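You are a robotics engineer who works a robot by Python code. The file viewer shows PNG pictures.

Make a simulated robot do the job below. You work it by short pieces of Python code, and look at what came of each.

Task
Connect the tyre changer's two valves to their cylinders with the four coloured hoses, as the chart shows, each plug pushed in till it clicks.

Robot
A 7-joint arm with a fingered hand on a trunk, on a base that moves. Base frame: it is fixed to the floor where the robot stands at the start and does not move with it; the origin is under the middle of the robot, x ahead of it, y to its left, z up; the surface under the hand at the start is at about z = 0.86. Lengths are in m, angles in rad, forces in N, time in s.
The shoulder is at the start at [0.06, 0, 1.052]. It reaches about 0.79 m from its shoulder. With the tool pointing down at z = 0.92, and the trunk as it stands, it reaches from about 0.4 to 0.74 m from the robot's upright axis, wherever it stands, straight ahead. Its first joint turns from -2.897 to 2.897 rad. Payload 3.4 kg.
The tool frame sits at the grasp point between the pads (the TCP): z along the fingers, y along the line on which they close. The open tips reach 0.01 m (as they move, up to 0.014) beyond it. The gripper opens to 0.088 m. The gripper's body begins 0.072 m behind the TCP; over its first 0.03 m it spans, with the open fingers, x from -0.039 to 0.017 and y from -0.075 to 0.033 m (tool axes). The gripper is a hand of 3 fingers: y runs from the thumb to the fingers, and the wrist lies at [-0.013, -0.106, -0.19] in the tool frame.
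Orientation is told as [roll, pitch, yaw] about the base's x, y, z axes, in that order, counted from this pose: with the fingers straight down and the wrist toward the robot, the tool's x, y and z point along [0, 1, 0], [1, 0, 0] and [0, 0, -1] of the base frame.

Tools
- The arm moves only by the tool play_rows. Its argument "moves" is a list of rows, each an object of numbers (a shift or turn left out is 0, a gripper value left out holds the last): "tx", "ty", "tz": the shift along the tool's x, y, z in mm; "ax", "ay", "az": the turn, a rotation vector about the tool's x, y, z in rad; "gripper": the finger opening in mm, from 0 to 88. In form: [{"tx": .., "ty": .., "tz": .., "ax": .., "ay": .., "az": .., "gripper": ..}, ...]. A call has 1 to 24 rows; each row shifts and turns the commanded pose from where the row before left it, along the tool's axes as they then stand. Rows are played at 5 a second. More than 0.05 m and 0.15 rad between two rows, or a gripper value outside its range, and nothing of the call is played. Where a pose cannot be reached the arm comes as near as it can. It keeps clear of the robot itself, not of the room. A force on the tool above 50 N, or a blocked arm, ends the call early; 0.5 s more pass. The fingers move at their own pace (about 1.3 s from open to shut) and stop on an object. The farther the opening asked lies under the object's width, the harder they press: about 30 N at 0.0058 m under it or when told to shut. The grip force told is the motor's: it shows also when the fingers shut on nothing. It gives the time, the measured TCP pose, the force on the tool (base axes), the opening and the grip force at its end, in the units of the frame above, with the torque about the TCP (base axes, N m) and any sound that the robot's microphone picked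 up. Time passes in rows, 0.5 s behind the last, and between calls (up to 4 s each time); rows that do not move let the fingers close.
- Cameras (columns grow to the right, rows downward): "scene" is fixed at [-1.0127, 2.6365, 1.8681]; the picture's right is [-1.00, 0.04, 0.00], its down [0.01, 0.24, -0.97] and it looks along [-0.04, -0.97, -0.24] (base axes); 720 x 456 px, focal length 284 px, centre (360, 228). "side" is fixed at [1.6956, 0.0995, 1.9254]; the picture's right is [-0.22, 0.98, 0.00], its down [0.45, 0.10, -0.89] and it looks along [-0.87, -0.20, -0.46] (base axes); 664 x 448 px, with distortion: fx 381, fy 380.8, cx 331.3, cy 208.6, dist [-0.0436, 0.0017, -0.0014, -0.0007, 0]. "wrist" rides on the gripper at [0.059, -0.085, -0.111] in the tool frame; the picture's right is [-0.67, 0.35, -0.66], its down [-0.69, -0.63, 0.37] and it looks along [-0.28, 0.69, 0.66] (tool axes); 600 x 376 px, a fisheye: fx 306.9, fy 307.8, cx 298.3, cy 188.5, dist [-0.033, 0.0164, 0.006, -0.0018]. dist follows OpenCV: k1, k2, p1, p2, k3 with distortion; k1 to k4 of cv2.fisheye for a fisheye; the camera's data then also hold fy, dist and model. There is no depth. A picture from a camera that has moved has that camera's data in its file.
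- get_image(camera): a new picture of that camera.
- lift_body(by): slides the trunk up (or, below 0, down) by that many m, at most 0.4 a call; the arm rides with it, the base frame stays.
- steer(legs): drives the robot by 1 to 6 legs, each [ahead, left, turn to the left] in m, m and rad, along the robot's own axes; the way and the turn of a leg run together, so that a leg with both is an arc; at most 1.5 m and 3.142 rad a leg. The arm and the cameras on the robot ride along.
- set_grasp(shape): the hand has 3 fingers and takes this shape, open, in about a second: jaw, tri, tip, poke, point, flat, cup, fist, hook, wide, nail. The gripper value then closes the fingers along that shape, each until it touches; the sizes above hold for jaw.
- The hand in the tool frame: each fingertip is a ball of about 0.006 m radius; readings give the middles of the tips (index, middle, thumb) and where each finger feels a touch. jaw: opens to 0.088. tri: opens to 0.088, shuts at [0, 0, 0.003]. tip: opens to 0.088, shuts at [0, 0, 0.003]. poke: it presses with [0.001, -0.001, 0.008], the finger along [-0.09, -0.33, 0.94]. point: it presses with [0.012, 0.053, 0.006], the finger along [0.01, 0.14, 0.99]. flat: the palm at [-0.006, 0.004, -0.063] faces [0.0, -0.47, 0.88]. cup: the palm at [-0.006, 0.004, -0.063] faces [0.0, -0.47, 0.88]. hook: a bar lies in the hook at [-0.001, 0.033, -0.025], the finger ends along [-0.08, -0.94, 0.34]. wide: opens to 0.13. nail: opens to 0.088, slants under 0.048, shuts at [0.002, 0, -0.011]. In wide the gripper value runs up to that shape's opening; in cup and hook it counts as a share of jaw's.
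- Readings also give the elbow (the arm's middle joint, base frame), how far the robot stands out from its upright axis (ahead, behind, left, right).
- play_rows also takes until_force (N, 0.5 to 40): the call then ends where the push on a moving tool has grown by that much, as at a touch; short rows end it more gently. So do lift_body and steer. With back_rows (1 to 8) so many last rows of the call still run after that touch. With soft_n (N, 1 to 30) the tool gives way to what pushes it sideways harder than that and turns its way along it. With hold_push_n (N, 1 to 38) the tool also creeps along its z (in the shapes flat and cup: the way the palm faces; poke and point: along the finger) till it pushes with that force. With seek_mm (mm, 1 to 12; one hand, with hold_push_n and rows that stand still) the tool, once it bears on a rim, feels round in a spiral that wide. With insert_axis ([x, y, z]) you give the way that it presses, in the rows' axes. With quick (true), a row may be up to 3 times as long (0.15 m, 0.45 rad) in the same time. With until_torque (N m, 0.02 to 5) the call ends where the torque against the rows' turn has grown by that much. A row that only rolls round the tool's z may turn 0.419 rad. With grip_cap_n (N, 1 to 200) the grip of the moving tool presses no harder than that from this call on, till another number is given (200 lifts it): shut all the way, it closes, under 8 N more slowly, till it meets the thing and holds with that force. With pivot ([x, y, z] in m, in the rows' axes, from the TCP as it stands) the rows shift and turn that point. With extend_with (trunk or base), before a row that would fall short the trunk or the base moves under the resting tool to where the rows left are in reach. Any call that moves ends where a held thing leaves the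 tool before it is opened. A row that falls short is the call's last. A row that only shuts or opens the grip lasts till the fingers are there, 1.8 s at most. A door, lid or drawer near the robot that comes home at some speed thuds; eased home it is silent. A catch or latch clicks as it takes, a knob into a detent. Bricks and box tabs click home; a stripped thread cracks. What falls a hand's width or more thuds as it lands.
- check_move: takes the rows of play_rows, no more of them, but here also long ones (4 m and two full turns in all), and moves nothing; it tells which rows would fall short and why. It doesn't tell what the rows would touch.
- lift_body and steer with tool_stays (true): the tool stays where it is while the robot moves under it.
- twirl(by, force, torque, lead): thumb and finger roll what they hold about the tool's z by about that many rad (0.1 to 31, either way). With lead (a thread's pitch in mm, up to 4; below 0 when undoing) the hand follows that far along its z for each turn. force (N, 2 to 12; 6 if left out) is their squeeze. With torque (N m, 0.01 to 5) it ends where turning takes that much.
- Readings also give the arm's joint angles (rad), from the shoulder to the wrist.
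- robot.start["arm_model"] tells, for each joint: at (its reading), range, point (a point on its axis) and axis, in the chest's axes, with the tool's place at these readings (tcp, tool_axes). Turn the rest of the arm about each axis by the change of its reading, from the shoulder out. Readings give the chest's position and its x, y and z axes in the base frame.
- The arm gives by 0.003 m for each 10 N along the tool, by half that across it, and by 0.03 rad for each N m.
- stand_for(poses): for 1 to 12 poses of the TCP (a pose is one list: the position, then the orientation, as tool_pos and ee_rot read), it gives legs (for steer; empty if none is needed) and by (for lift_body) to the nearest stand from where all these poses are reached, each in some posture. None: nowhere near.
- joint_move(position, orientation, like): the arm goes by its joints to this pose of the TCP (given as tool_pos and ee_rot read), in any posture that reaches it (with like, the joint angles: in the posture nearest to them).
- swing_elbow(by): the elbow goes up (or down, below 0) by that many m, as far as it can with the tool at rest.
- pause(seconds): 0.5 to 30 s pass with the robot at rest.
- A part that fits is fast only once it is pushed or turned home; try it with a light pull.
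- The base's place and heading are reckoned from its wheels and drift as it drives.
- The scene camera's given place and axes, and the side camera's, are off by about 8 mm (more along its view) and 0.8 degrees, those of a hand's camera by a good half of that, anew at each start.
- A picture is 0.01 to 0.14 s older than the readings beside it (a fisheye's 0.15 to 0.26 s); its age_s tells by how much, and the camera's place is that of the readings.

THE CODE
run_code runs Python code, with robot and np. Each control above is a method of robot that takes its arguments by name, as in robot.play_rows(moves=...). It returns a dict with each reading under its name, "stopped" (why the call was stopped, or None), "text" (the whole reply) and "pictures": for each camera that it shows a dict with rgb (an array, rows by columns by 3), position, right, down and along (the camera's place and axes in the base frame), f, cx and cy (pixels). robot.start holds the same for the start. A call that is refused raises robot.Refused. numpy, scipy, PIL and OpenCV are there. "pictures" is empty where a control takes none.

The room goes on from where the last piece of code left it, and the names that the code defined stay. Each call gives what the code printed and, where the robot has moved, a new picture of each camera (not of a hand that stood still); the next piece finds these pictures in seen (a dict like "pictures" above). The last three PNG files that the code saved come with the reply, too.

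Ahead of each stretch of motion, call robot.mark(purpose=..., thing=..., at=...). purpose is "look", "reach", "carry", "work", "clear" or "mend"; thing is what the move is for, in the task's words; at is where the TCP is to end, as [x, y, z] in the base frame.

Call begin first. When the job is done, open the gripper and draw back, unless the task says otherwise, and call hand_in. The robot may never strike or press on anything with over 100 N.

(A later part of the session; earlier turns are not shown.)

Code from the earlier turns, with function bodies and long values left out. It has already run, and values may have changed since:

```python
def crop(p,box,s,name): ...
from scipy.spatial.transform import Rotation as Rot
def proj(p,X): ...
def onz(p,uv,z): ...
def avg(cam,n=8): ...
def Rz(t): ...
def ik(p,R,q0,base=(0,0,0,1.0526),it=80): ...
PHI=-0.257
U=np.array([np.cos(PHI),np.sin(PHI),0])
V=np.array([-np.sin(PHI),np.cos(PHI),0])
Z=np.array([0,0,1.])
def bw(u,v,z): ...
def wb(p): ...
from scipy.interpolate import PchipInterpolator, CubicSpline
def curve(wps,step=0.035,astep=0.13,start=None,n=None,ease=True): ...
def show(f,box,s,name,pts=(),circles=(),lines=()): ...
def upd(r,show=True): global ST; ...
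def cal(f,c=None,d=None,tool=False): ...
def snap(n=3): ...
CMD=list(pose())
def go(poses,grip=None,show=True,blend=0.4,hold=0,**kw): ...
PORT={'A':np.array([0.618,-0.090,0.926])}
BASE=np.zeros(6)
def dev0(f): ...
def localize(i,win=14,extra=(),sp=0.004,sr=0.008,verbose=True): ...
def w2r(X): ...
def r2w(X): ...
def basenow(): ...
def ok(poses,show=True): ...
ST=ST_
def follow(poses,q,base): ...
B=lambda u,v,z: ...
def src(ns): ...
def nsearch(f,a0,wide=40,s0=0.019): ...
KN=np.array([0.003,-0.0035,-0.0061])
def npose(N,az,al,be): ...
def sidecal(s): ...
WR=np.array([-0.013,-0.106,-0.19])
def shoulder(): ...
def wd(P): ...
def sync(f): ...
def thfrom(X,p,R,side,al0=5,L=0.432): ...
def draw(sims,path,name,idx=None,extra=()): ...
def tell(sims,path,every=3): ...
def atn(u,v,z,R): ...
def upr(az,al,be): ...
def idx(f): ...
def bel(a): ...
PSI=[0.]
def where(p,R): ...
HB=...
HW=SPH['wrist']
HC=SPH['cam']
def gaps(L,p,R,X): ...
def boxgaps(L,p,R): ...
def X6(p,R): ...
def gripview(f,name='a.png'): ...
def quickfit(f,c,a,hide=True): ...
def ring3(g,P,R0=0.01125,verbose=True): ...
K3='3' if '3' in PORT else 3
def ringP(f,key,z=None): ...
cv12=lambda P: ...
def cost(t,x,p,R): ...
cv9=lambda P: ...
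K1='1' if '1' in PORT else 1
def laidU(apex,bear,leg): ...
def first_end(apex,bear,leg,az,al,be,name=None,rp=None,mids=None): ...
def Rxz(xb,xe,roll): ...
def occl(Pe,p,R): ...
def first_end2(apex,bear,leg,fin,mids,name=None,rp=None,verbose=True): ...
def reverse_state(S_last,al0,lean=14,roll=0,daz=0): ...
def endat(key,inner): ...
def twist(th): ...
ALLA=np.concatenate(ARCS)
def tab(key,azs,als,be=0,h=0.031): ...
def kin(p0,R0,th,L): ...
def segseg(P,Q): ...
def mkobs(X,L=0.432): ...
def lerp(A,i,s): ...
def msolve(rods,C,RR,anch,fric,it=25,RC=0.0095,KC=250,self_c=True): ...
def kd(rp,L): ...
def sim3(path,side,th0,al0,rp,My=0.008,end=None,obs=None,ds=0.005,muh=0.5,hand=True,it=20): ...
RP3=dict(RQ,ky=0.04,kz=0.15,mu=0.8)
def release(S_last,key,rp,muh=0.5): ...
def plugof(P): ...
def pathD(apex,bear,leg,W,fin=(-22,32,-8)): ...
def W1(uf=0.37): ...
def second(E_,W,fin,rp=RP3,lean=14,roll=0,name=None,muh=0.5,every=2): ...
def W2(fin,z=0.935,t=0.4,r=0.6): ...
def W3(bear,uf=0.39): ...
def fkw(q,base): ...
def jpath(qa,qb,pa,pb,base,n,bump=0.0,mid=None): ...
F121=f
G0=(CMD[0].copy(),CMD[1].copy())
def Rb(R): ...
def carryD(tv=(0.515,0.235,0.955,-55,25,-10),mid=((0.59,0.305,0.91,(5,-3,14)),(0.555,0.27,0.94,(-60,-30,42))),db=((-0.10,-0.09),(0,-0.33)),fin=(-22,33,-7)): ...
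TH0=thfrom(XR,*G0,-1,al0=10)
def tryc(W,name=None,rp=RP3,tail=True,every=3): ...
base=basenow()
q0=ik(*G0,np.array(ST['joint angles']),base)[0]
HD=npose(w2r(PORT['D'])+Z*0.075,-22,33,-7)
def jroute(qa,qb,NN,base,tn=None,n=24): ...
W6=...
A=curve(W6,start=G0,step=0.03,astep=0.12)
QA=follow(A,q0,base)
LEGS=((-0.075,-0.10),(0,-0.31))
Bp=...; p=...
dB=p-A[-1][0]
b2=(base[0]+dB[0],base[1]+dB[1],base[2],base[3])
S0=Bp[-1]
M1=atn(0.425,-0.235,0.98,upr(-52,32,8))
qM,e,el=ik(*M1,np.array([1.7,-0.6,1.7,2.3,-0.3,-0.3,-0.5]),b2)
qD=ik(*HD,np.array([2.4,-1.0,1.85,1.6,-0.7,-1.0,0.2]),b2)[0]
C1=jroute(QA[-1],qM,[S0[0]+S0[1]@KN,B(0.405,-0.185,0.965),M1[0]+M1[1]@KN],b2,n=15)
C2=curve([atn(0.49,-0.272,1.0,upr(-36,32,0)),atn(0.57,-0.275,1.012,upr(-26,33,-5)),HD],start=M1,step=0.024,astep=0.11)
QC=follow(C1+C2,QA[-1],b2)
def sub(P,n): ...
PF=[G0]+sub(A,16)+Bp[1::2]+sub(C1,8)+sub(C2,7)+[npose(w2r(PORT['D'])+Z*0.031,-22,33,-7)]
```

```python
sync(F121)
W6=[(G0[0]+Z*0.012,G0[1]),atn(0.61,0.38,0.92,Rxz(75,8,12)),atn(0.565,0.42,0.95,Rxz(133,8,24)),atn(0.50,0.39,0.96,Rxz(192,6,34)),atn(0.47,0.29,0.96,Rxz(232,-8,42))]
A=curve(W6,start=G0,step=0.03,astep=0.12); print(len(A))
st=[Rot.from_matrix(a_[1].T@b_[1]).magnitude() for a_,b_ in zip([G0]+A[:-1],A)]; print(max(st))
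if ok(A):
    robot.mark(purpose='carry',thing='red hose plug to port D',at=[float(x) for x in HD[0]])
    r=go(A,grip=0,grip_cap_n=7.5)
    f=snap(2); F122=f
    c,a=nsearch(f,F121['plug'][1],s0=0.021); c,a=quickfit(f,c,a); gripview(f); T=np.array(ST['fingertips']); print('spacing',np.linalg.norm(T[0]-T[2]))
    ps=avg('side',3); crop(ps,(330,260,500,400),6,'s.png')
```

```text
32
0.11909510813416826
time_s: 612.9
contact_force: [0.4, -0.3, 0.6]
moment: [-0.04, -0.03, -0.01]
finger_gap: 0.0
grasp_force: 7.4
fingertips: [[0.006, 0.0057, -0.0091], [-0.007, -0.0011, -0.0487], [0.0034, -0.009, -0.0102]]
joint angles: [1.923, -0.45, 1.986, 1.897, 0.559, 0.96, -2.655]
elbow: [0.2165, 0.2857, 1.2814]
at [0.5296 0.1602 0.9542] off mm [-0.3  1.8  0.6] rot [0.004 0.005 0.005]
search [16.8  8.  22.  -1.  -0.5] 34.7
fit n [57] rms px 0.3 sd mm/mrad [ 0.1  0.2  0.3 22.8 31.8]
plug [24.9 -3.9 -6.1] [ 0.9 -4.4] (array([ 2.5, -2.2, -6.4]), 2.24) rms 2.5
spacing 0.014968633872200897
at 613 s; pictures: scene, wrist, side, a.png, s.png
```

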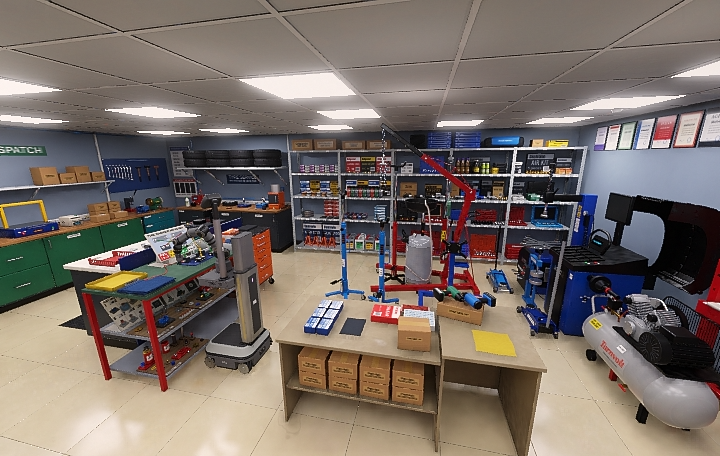

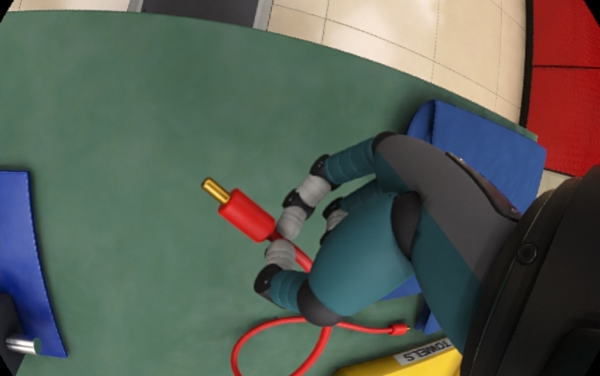

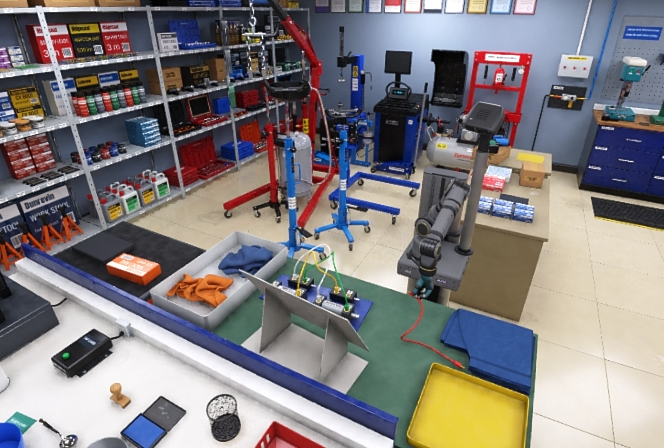

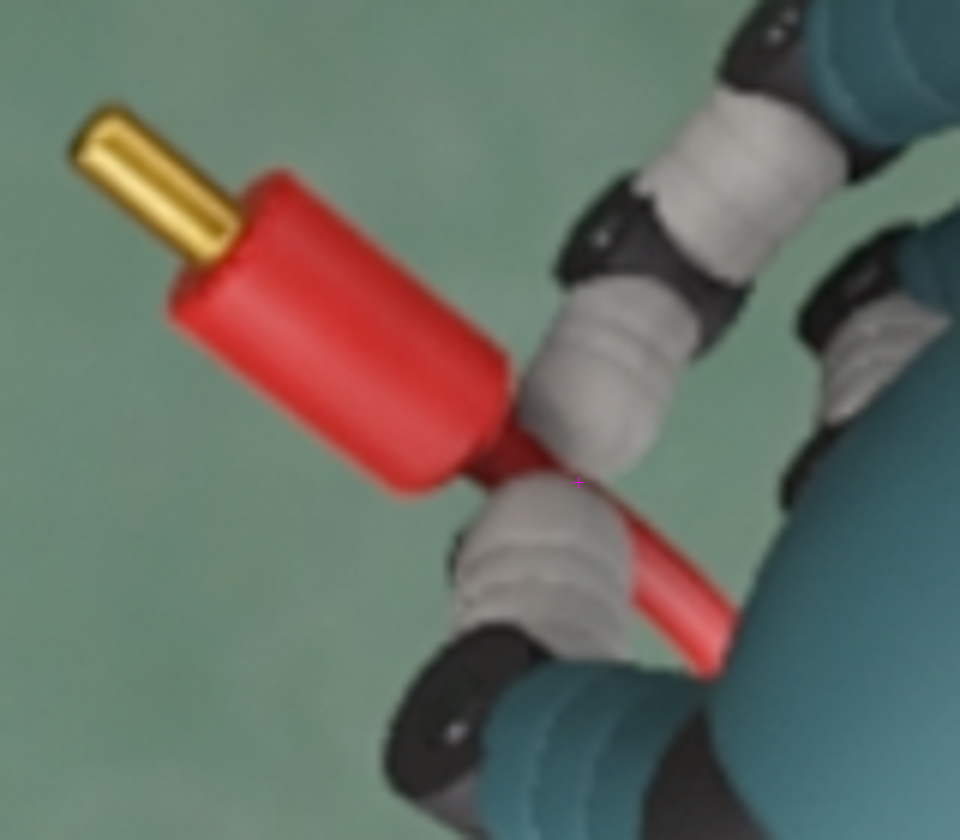

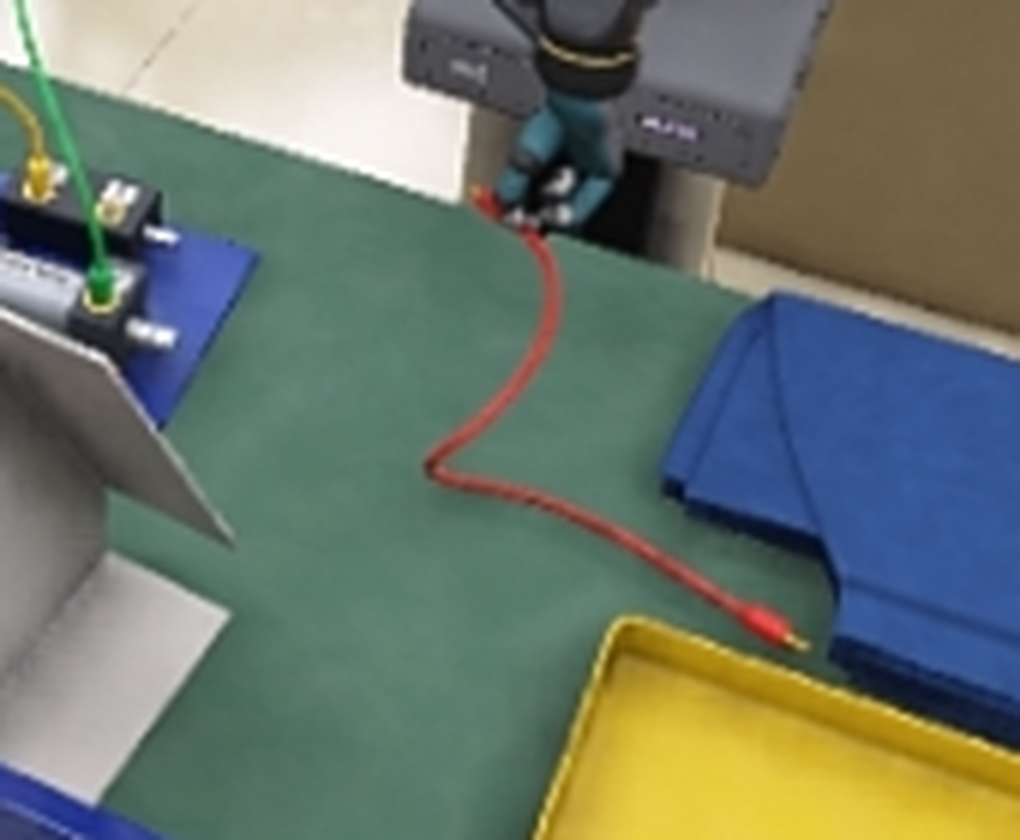

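```python
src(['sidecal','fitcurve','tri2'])
d=localize(idx(f)); g=cal(f,d=d)
try: gs=sidecal(ps)
except Exception as e: print(e)
S6=lambda x,y:(330+(x+.5)/6-.5,260+(y+.5)/6-.5)
for q in ((430,467),(500,490),(600,525),(700,590),(765,622),(808,646)): print(np.round(wb(onz(gs,S6(*q),0.864)),3),end=' ')
print()
for q in ((400,329),(370,330),(340,325),(290,320),(260,328),(238,347),(235,365)): print(np.round(wb(onz(g,q,0.864)),3),end=' ')
print()
for q in ((553,310),(520,385),(460,435)):
    print([np.round(np.r_[wb(onz(gs,S6(*q),z)),proj(g,onz(gs,S6(*q),z))],3).tolist() for z in (0.90,0.92,0.94,0.96)])
```

```text
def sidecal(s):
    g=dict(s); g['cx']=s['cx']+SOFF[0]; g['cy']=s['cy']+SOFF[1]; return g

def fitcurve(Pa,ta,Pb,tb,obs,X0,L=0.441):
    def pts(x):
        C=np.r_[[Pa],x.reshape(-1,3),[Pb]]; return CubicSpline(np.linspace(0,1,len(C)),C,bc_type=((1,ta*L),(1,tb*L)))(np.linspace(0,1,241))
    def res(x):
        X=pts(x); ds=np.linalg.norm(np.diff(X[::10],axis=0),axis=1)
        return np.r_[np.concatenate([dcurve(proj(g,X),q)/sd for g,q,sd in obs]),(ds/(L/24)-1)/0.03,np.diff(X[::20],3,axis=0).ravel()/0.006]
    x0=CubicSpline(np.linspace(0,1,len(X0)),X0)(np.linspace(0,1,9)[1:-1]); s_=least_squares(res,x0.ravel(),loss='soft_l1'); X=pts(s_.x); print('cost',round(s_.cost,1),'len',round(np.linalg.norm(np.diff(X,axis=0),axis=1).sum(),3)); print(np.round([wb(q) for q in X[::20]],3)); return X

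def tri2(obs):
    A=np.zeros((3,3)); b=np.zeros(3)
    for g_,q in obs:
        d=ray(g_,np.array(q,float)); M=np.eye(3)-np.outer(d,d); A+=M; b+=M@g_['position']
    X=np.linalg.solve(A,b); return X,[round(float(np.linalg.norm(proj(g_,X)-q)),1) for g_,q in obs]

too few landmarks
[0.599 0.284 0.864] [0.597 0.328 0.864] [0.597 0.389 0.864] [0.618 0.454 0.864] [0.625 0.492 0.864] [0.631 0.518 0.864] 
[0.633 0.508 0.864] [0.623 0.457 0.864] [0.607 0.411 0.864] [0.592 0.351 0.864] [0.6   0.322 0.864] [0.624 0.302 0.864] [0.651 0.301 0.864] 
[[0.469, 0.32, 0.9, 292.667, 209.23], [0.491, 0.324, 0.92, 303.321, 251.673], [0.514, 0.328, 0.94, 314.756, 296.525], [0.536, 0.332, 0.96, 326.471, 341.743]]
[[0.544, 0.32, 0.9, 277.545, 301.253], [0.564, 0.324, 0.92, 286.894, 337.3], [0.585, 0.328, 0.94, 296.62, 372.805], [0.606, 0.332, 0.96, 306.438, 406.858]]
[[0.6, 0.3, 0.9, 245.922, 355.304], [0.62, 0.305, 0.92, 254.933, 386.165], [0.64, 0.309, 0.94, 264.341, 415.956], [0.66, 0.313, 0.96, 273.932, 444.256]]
at 613 s; pictures: none, as the robot has not moved
```

```python
sync(f); G1=(CMD[0].copy(),CMD[1].copy()); N1=wb(r2w(G1[0]+G1[1]@KN)); print(N1)
XR=np.array([bw(*q) for q in [N1,(0.50,0.319,0.960),(0.535,0.333,0.955),(0.59,0.33,0.94),(0.628,0.306,0.915),(0.633,0.29,0.885),(0.605,0.32,0.866),(0.598,0.375,0.864),(0.618,0.45,0.864),(0.627,0.485,0.867)]]); print(np.linalg.norm(np.diff(XR,axis=0),axis=1).sum())
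PSI[0]=0; TH1=thfrom(XR,*G1,-1,al0=8)
base=basenow(); q1=ik(*G1,np.array(ST['joint angles']),base)[0]
def plan3(LEGS,M1,C2w):
    Bp=[]; p=G1[0]
    for du,dv in LEGS:
        n=int(np.hypot(du,dv)/0.04)+1; Bp+=[(p+bw(du,dv,0)*t,G1[1]) for t in np.arange(1,n+1)/n]; p=Bp[-1][0]
    dB=p-G1[0]; b2=(base[0]+dB[0],base[1]+dB[1],base[2],base[3]); S0=Bp[-1]
    qM,e,el=ik(*M1,np.array([1.7,-0.6,1.7,2.3,-0.3,-0.3,-0.5]),b2); Na,Nb=S0[0]+S0[1]@KN,M1[0]+M1[1]@KN
    C1=jroute(q1,qM,[Na,(Na+Nb)/2-U*0.008-Z*0.003,Nb],b2,n=15); C2=curve(C2w+[HD],start=M1,step=0.024,astep=0.11); return Bp,C1,C2,dB,e
C2w=[atn(0.48,-0.28,1.0,upr(-38,32,-8)),atn(0.57,-0.28,1.012,upr(-26,33,-9))]
OUT={}
for nm,LEGS,uM in (('a',((-0.07,-0.10),(0,-0.31)),0.42),('b',((-0.16,-0.12),(0.06,-0.30)),0.39)):
    Bp,C1,C2,dB,e=plan3(LEGS,atn(uM,-0.245,0.98,upr(-52,32,0)),C2w); PF=[G1,G1]+Bp+sub(C1,7)+sub(C2,7)+[npose(w2r(PORT['D'])+Z*0.031,-22,33,-7)]
    for k,rp in enumerate((dict(RP3,kz=0.08,ks=0.35),dict(RP3,kz=0.08,ks=0.6),dict(RP3,kz=0.08,ks=0.85,mu=0.6))):
        PSI[0]=0; S=sim3(PF,-1,TH1,8,rp,My=9,ds=0.015,it=15); E=release(S[-1],'D',rp); A_=np.array([s[1] for s in S])
        print(nm,k,'e %.3f'%e,'start',plugof(S[1][0]),'al %.0f..%.0f be %.0f..%.0f'%(A_[:,0].min(),A_[:,0].max(),A_[:,1].min(),A_[:,1].max()),'after drive',plugof(S[1+len(Bp)][0]),'held',plugof(S[-1][0]),'released',plugof(E[0]),twist(E[2])); OUT[nm,k]=(PF,S,E)
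for key in (('a',1),('b',1)):
    PF,S,E=OUT[key]; draw(S[:-1]+[E],PF,'g%s.png'%key[0],idx=[1,5,9,13,19,23,len(PF)-1],extra=[o['P'] for o in E[5]])
```

```text
[0.46931262 0.29164005 0.9605875 ]
0.4366116416082117
a 0 e 0.000 start (array([0.544, 0.545, 0.866]), 113, 2) al -5..36 be -17..8 after drive (array([0.501, 0.286, 0.867]), 78, 0) held (array([ 0.402, -0.024,  0.872]), 123, -24) released (array([ 0.4  , -0.028,  0.867]), 106, -1) -72
a 1 e 0.000 start (array([0.553, 0.555, 0.865]), 108, 3) al -3..36 be -22..8 after drive (array([0.503, 0.28 , 0.867]), 75, 0) held (array([0.458, 0.027, 0.872]), 100, -24) released (array([0.452, 0.002, 0.868]), 88, -5) 131
a 2 e 0.000 start (array([0.563, 0.561, 0.865]), 105, 3) al -3..60 be -20..7 after drive (array([0.542, 0.238, 0.867]), 60, 0) held (array([0.469, 0.042, 0.878]), 94, -17) released (array([ 0.47 , -0.003,  0.875]), 89, -2) 145
b 0 e 0.000 start (array([0.544, 0.545, 0.866]), 113, 2) al -6..35 be -18..8 after drive (array([0.471, 0.276, 0.867]), 77, 0) held (array([ 0.446, -0.003,  0.87 ]), 102, -19) released (array([ 0.445, -0.005,  0.867]), 94, -1) -82
b 1 e 0.000 start (array([0.553, 0.555, 0.865]), 108, 3) al -3..36 be -22..8 after drive (array([0.46 , 0.272, 0.867]), 76, 0) held (array([0.461, 0.029, 0.872]), 99, -24) released (array([0.454, 0.001, 0.868]), 88, -5) 132
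b 2 e 0.000 start (array([0.563, 0.561, 0.865]), 105, 3) al -4..63 be -20..9 after drive (array([0.489, 0.236, 0.867]), 64, 0) held (array([ 0.335, -0.063,  0.849]), 132, -26) released (array([ 0.333, -0.074,  0.848]), 140, -29) -92
at 613 s; pictures: ga.png, gb.png
```

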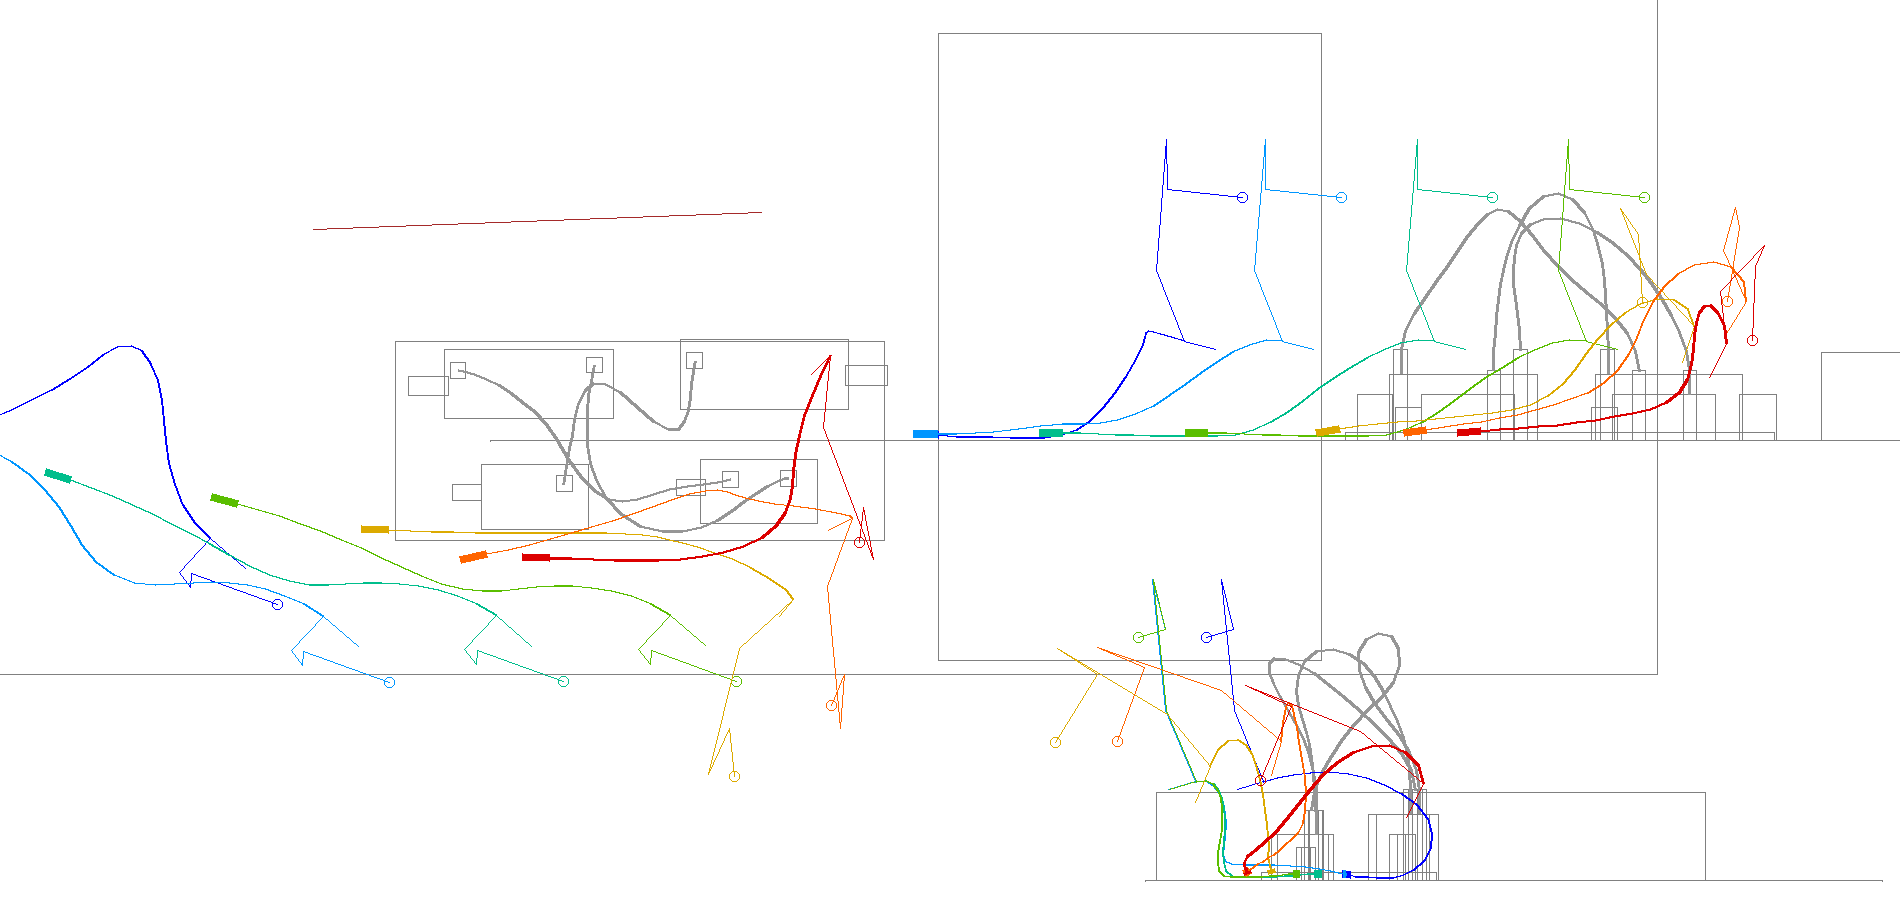

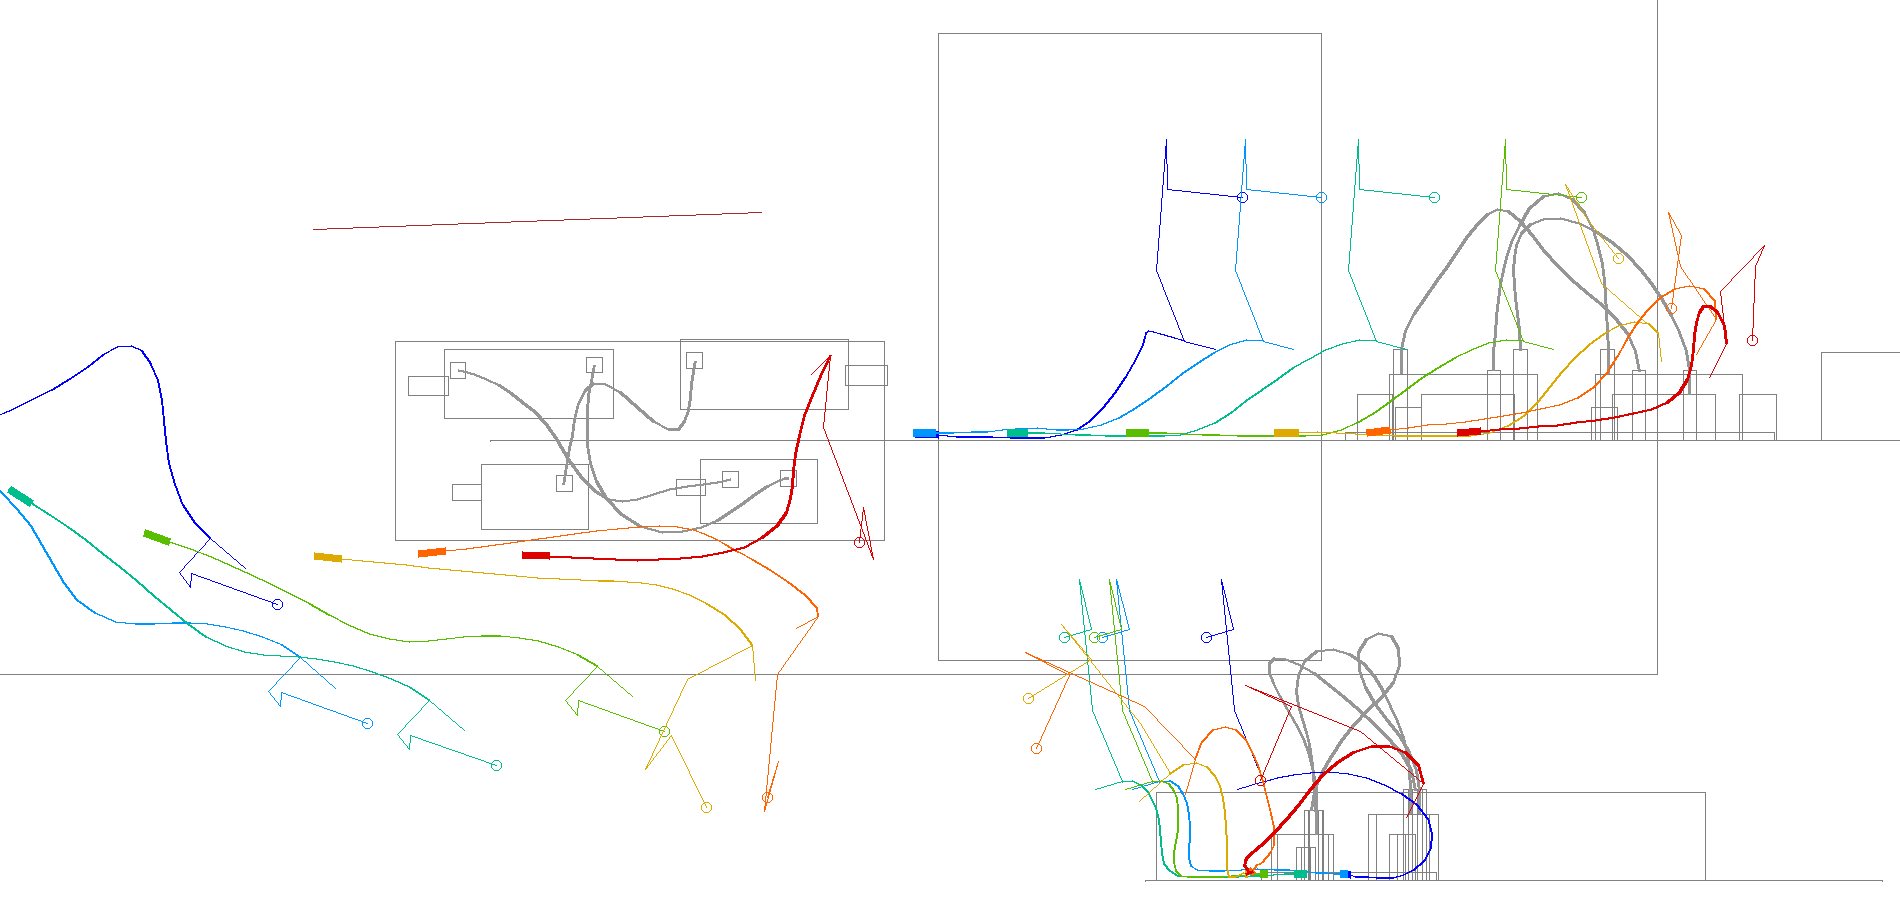

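```python
x,y,h=ST['robot x, y, heading']; print(wb(r2w(np.array([x,y,0]))),h+BASE[5]-PHI)
def leg_by(du,dv,h): d=Rz(-h)@Rz(-BASE[5])@bw(du,dv,0); return [float(d[0]),float(d[1]),0.0]
r=upd(robot.steer(legs=[leg_by(-0.10,-0.11,h),leg_by(0.015,-0.30,h)]))
f=snap(2); F123=f; sync(f); d=localize(idx(f))
c,a=nsearch(f,F122['plug'][1],s0=0.021); c,a=quickfit(f,c,a); gripview(f); T=np.array(ST['fingertips']); print('spacing',np.linalg.norm(T[0]-T[2])); where(*CMD)
ps=avg('side',3); crop(ps,(270,220,460,360),6,'s.png')
```

```text
[0.00591681 0.22188215 0.        ] -0.010239070447639498
time_s: 630.7
tool_pos: [0.3461, -0.2113, 0.9541]
ee_rot: [-0.182, 0.721, 2.107]
contact_force: [-0.5, 0.3, 0.1]
moment: [0.02, 0.0, -0.02]
finger_gap: 0.0
grasp_force: 7.4
fingertips: [[0.006, 0.0057, -0.0091], [-0.007, -0.0011, -0.0487], [0.0034, -0.009, -0.0102]]
joint angles: [1.923, -0.452, 1.986, 1.897, 0.557, 0.962, -2.655]
elbow: [0.0325, -0.0917, 1.2797]
robot x, y, heading: [-0.1265, -0.1616, -0.267]
chest position: [-0.1272, -0.1573, 1.0502]
too few landmarks
search [20.9  3.6 22.   0.  -0.5] 34.8
fit n [57] rms px 0.38 sd mm/mrad [ 0.1  0.3  0.4 12.9 18.7]
plug [24.7 -5.8 -6.3] [ 3.1 -8.3] (array([ 2.5, -2.5, -7.5]), 2.66) rms 2.8
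spacing 0.014968633872200897
nail [ 0.385 -0.115  0.96 ]; idx1 [ 0.363 -0.097  0.957]; idx2 [ 0.344 -0.085  0.967]; knuck [ 0.335 -0.074  0.995]; body [ 0.35  -0.081  1.026]; thumb [ 0.386 -0.12   0.996]; wr0 [ 0.354 -0.097  1.116]; wrist [ 0.342 -0.096  1.166]; cam [ 0.331 -0.169  1.095]; camb [ 0.327 -0.17   1.122];
at 636 s; pictures: scene, wrist, side, a.png, s.png
```

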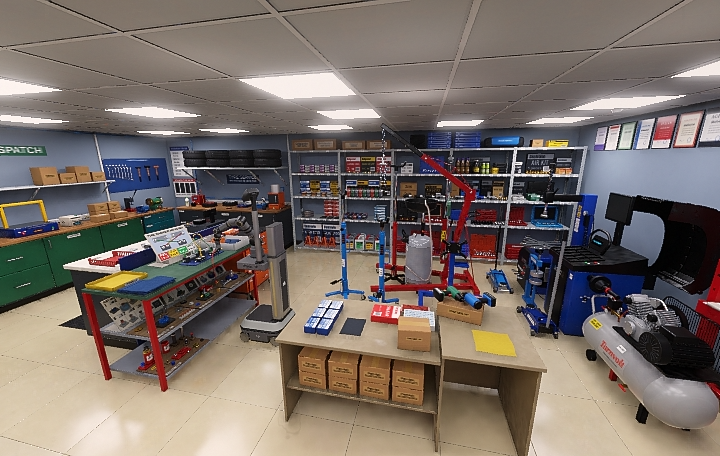

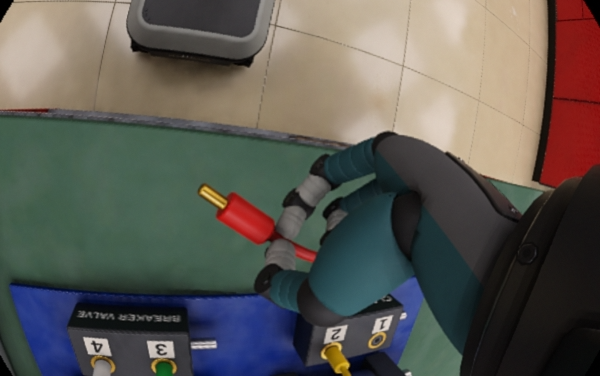

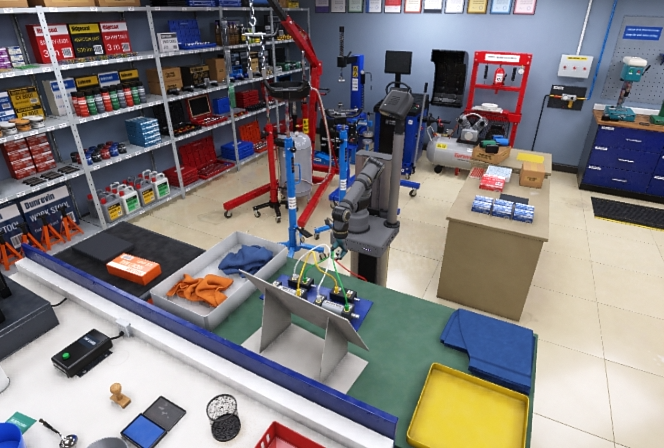

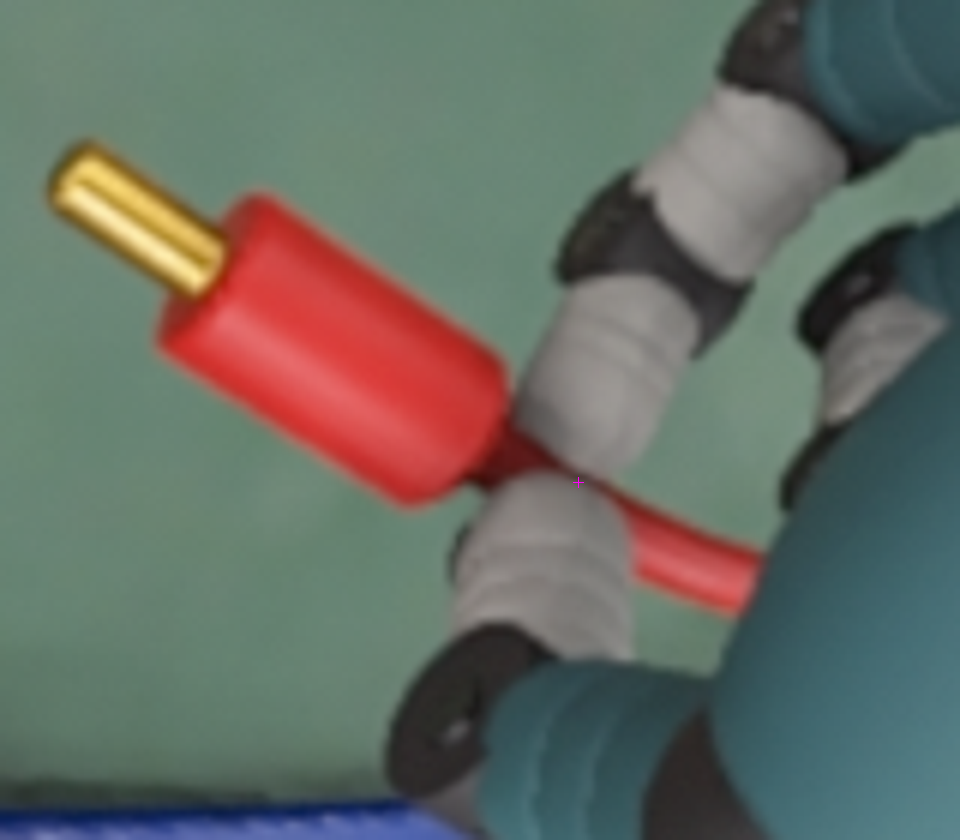

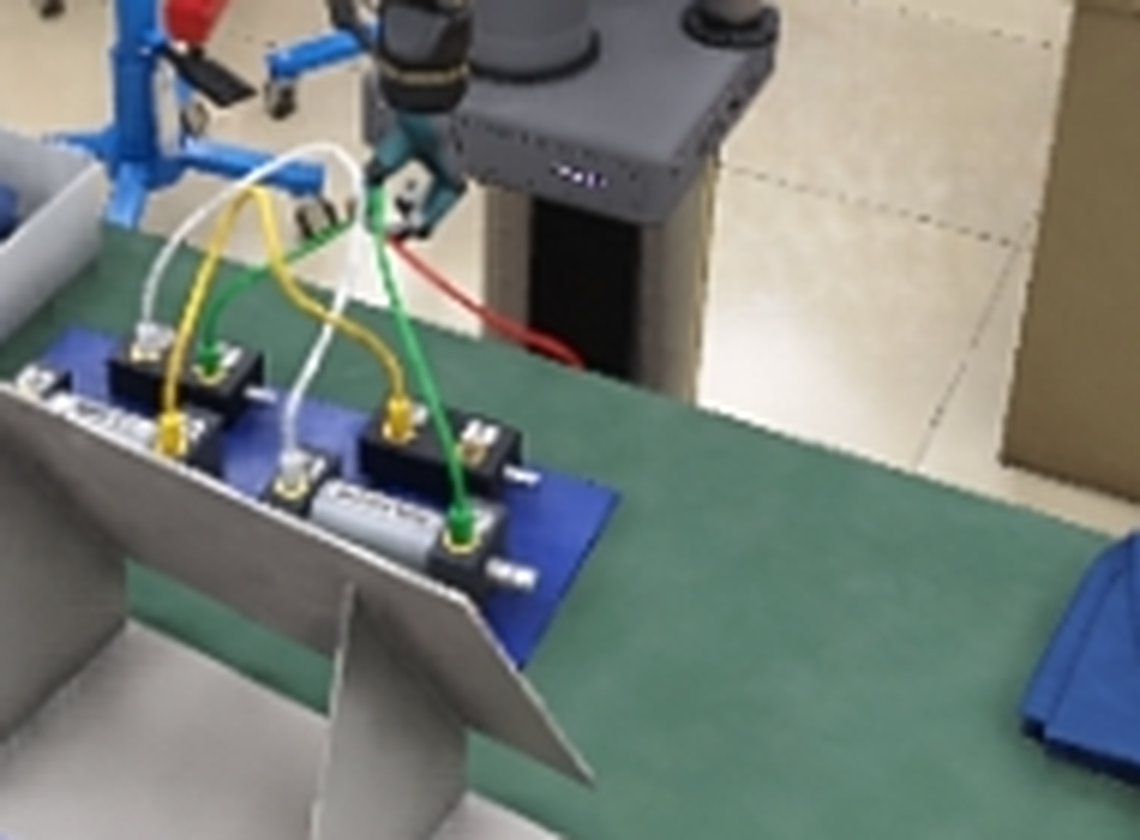

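```python
sc=avg('scene',8); crop(sc,(185,215,275,305),11,'a.png')
ps=avg('side',6); crop(ps,(315,230,395,310),12,'s.png'); gs=sidecal(ps)
for q in ((400,245),(480,310),(540,343),(582,365)):
    uv=(270+(q[0]+.5)/6-.5,220+(q[1]+.5)/6-.5); print([np.round(wb(onz(gs,uv,z)),3).tolist() for z in (0.82,0.86,0.90,0.94)])
print(ST['stands out'])
```

```text
[[0.219, -0.177, 0.82], [0.269, -0.152, 0.86], [0.32, -0.126, 0.9], [0.37, -0.101, 0.94]]
[[0.269, -0.08, 0.82], [0.317, -0.058, 0.86], [0.366, -0.036, 0.9], [0.415, -0.014, 0.94]]
[[0.286, -0.021, 0.82], [0.334, -0.001, 0.86], [0.382, 0.019, 0.9], [0.43, 0.039, 0.94]]
[[0.296, 0.019, 0.82], [0.343, 0.038, 0.86], [0.391, 0.056, 0.9], [0.439, 0.074, 0.94]]
[0.488, 0.276, 0.277, 0.276]
at 642 s; pictures: a.png, s.png
```

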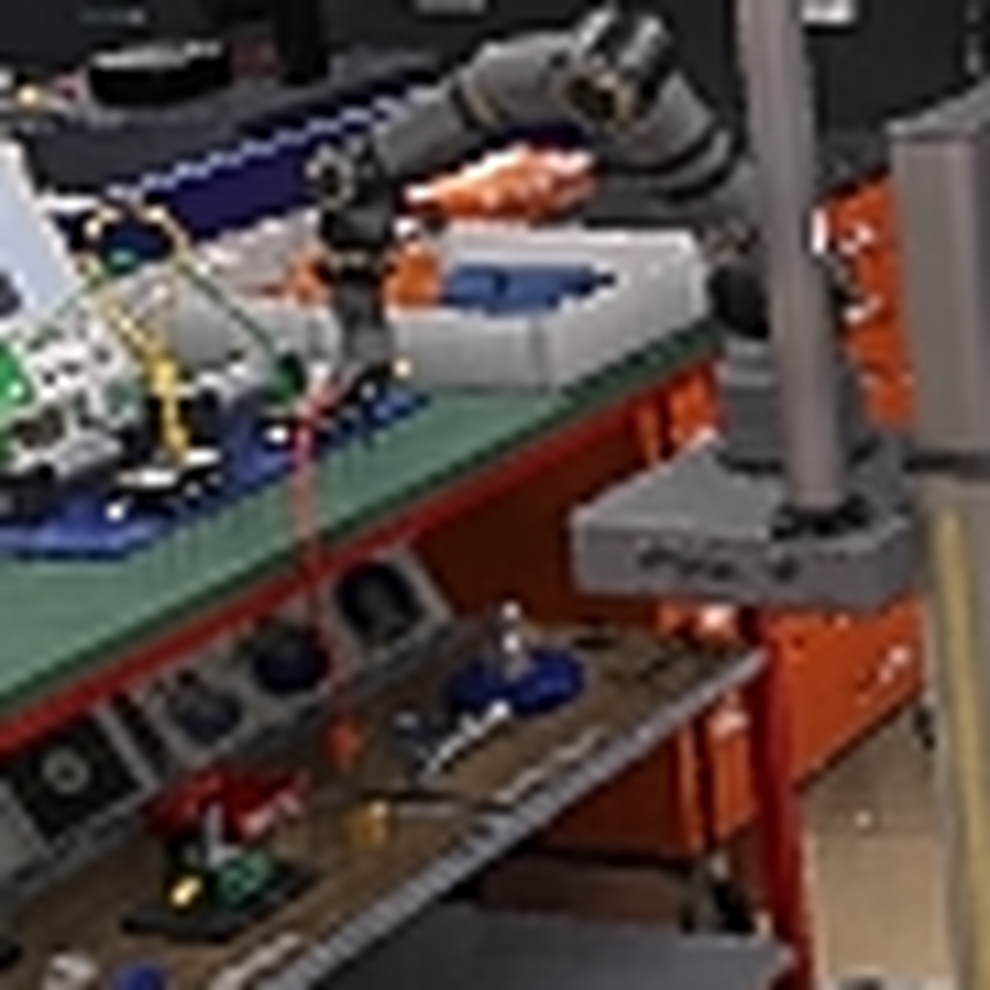

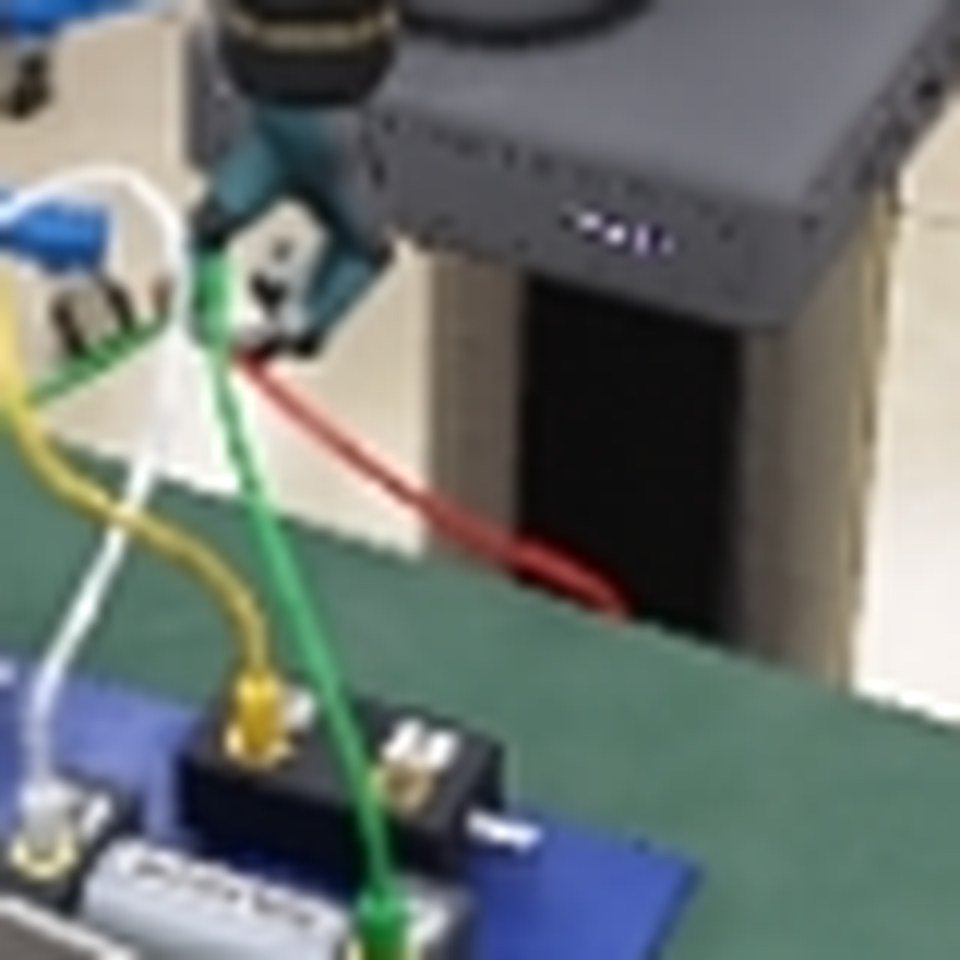

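```python
f=snap(3); F124=f; sync(f)
obs=[(PORT[K1],np.array([376.5,341.5])),(PORT['2'] if '2' in PORT else PORT[2],np.array([332.5,353.])),(PORT[K3],np.array([164.,367.5]))]
g=cal(f,d=dev0(f)); print([np.round(proj(g,X)-q,1) for X,q in obs])
X,Xh=ring3(g,PORT[K1]); print(np.round(wb(Xh)-wb(PORT[K1]),4))
show(g,(60,250,420,376),4,'a.png',pts=[PORT[k] for k in PORT],lines=[[bw(0.467,v,0.868) for v in np.linspace(-0.3,0.12,15)]])
show(g,(0,80,600,220),3,'b.png',lines=[[bw(0.348,v,0.86) for v in np.linspace(-0.4,0.6,25)]])
```

```text
[array([ 3.3, -1.8]), array([ 3.3, -2.7]), array([ 4.4, -1.7])]
ring at map height [-0.2 -3.9  0. ] r 11.81 rms 0.38 n 64 -> by size [ -9.  -12.7   8.5]
[-0.0002 -0.0039  0.    ]
at 642 s; pictures: a.png, b.png
```

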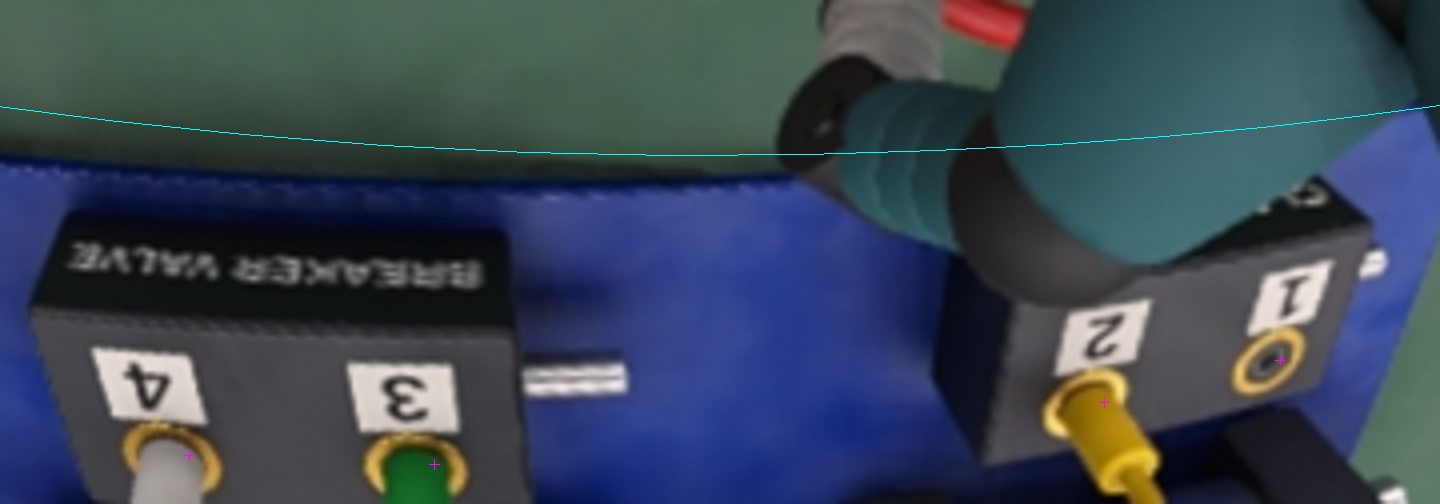

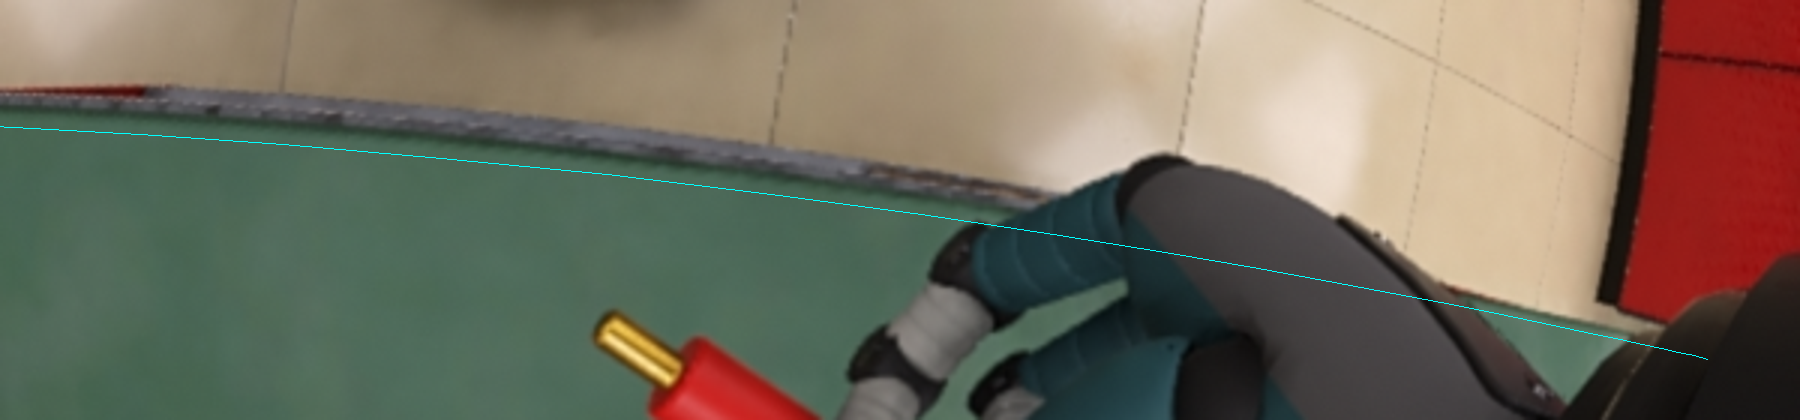

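```python
BASE[:2]=np.array(BASE[:2])+(V*0.004)[:2]
EDGE=np.array([bw(0.349,v,0.857) for v in np.arange(-0.36,0.12,0.004)])
_msolve=msolve if '_msolve' not in globals() else _msolve
def msolve(rods,C,RR,*a_,**k_):
    C=np.r_[np.reshape(C,(-1,3)),EDGE]; RR=np.r_[np.array(RR,float)[:len(C)-len(EDGE)],np.full(len(EDGE),0.0045)]; return _msolve(rods,C,RR,*a_,**k_)
G1=(CMD[0].copy(),CMD[1].copy()); N1=wb(r2w(G1[0]+G1[1]@KN)); print(N1)
XR=np.array([bw(*q) for q in [N1,(0.40,-0.075,0.95),(0.385,-0.03,0.915),(0.352,0.005,0.875),(0.335,0.02,0.84),(0.315,0.03,0.77),(0.305,0.025,0.70),(0.30,0.02,0.64)]]); print(np.linalg.norm(np.diff(XR,axis=0),axis=1).sum())
PSI[0]=0; TH1=thfrom(XR,*G1,-1,al0=8); base=basenow(); q1=ik(*G1,np.array(ST['joint angles']),base)[0]
HD=npose(w2r(PORT['D'])+Z*0.075,-22,33,-7)
def plan4(M1,C2w,n=15):
    qM,e,el=ik(*M1,np.array([1.7,-0.6,1.7,2.3,-0.3,-0.3,-0.5]),base); Na,Nb=G1[0]+G1[1]@KN,M1[0]+M1[1]@KN
    C1=jroute(q1,qM,[Na,(Na+Nb)/2-U*0.012-V*0.008-Z*0.003,Nb],base,n=n); C2=curve(C2w+[HD],start=M1,step=0.024,astep=0.11); print(np.round(qM,2),round(e,4)); return C1,C2
M1=atn(0.455,-0.26,0.985,upr(-55,28,5)); C1,C2=plan4(M1,[atn(0.55,-0.28,1.01,upr(-32,28,-3))])
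PF=[G1,G1,G1]+sub(C1,8)+sub(C2,7)+[npose(w2r(PORT['D'])+Z*0.031,-22,33,-7)]
for k,rp in enumerate((dict(RP3,kz=0.12,ks=0.35,mu=0.3),dict(RP3,kz=0.12,ks=0.7,mu=0.5))):
    PSI[0]=0; S=sim3(PF,-1,TH1,8,rp,My=9,ds=0.01,it=20); E=release(S[-1],'D',rp); tell(S,PF,1); print('start',plugof(S[2][0]),'released',plugof(E[0]),twist(E[2])); OUT[k]=(PF,S,E)
    draw(S[:-1]+[E],PF,'h%d.png'%k,idx=[2,6,9,12,15,17,len(PF)-1],extra=[o['P'] for o in E[5]])
```

```text
[ 0.38524435 -0.11085271  0.96032733]
0.40812188901840085
[ 1.93 -0.55  1.78  2.27 -0.34 -0.41 -0.49] 0.0
0:(1,-12|38f) 1:(0,-12|39f) 2:(-0,-13|38f) 3:(4,-12|35f) 4:(12,-14|27f) 5:(20,-13|20f) 6:(25,-14|14f) 7:(43,-16|0f) 8:(74,-8|5f) 9:(79,-3|15f) 10:(91,4|18t) 11:(96,6|20t) 12:(86,8|12t) 13:(79,9|5t) 14:(95,12|13t) 15:(90,12|9t) 16:(80,13|1t) 17:(88,14|6t) 18:(64,5|0t)
free plug [ 0.291 -0.255  0.755] bearing -174 el -62
start (array([0.347, 0.004, 0.586]), 36, -86) released (array([ 0.289, -0.247,  0.756]), 177, -61) -7
0:(-3,-10|42f) 1:(-3,-11|41f) 2:(-4,-12|41f) 3:(-1,-12|37f) 4:(8,-15|28f) 5:(12,-16|23f) 6:(37,-21|1f) 7:(40,-34|-2f) 8:(49,-36|-3f) 9:(102,-10|19f) 10:(100,-4|23f) 11:(97,-2|24f) 12:(93,0|21t) 13:(86,3|14t) 14:(88,6|13t) 15:(83,7|9t) 16:(88,10|10t) 17:(94,11|12t) 18:(68,7|0t)
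free plug [ 0.289 -0.204  0.758] bearing 170 el -59
start (array([0.363, 0.005, 0.595]), 19, -85) released (array([ 0.286, -0.206,  0.759]), 171, -59) -14
at 642 s; pictures: h0.png, h1.png
```

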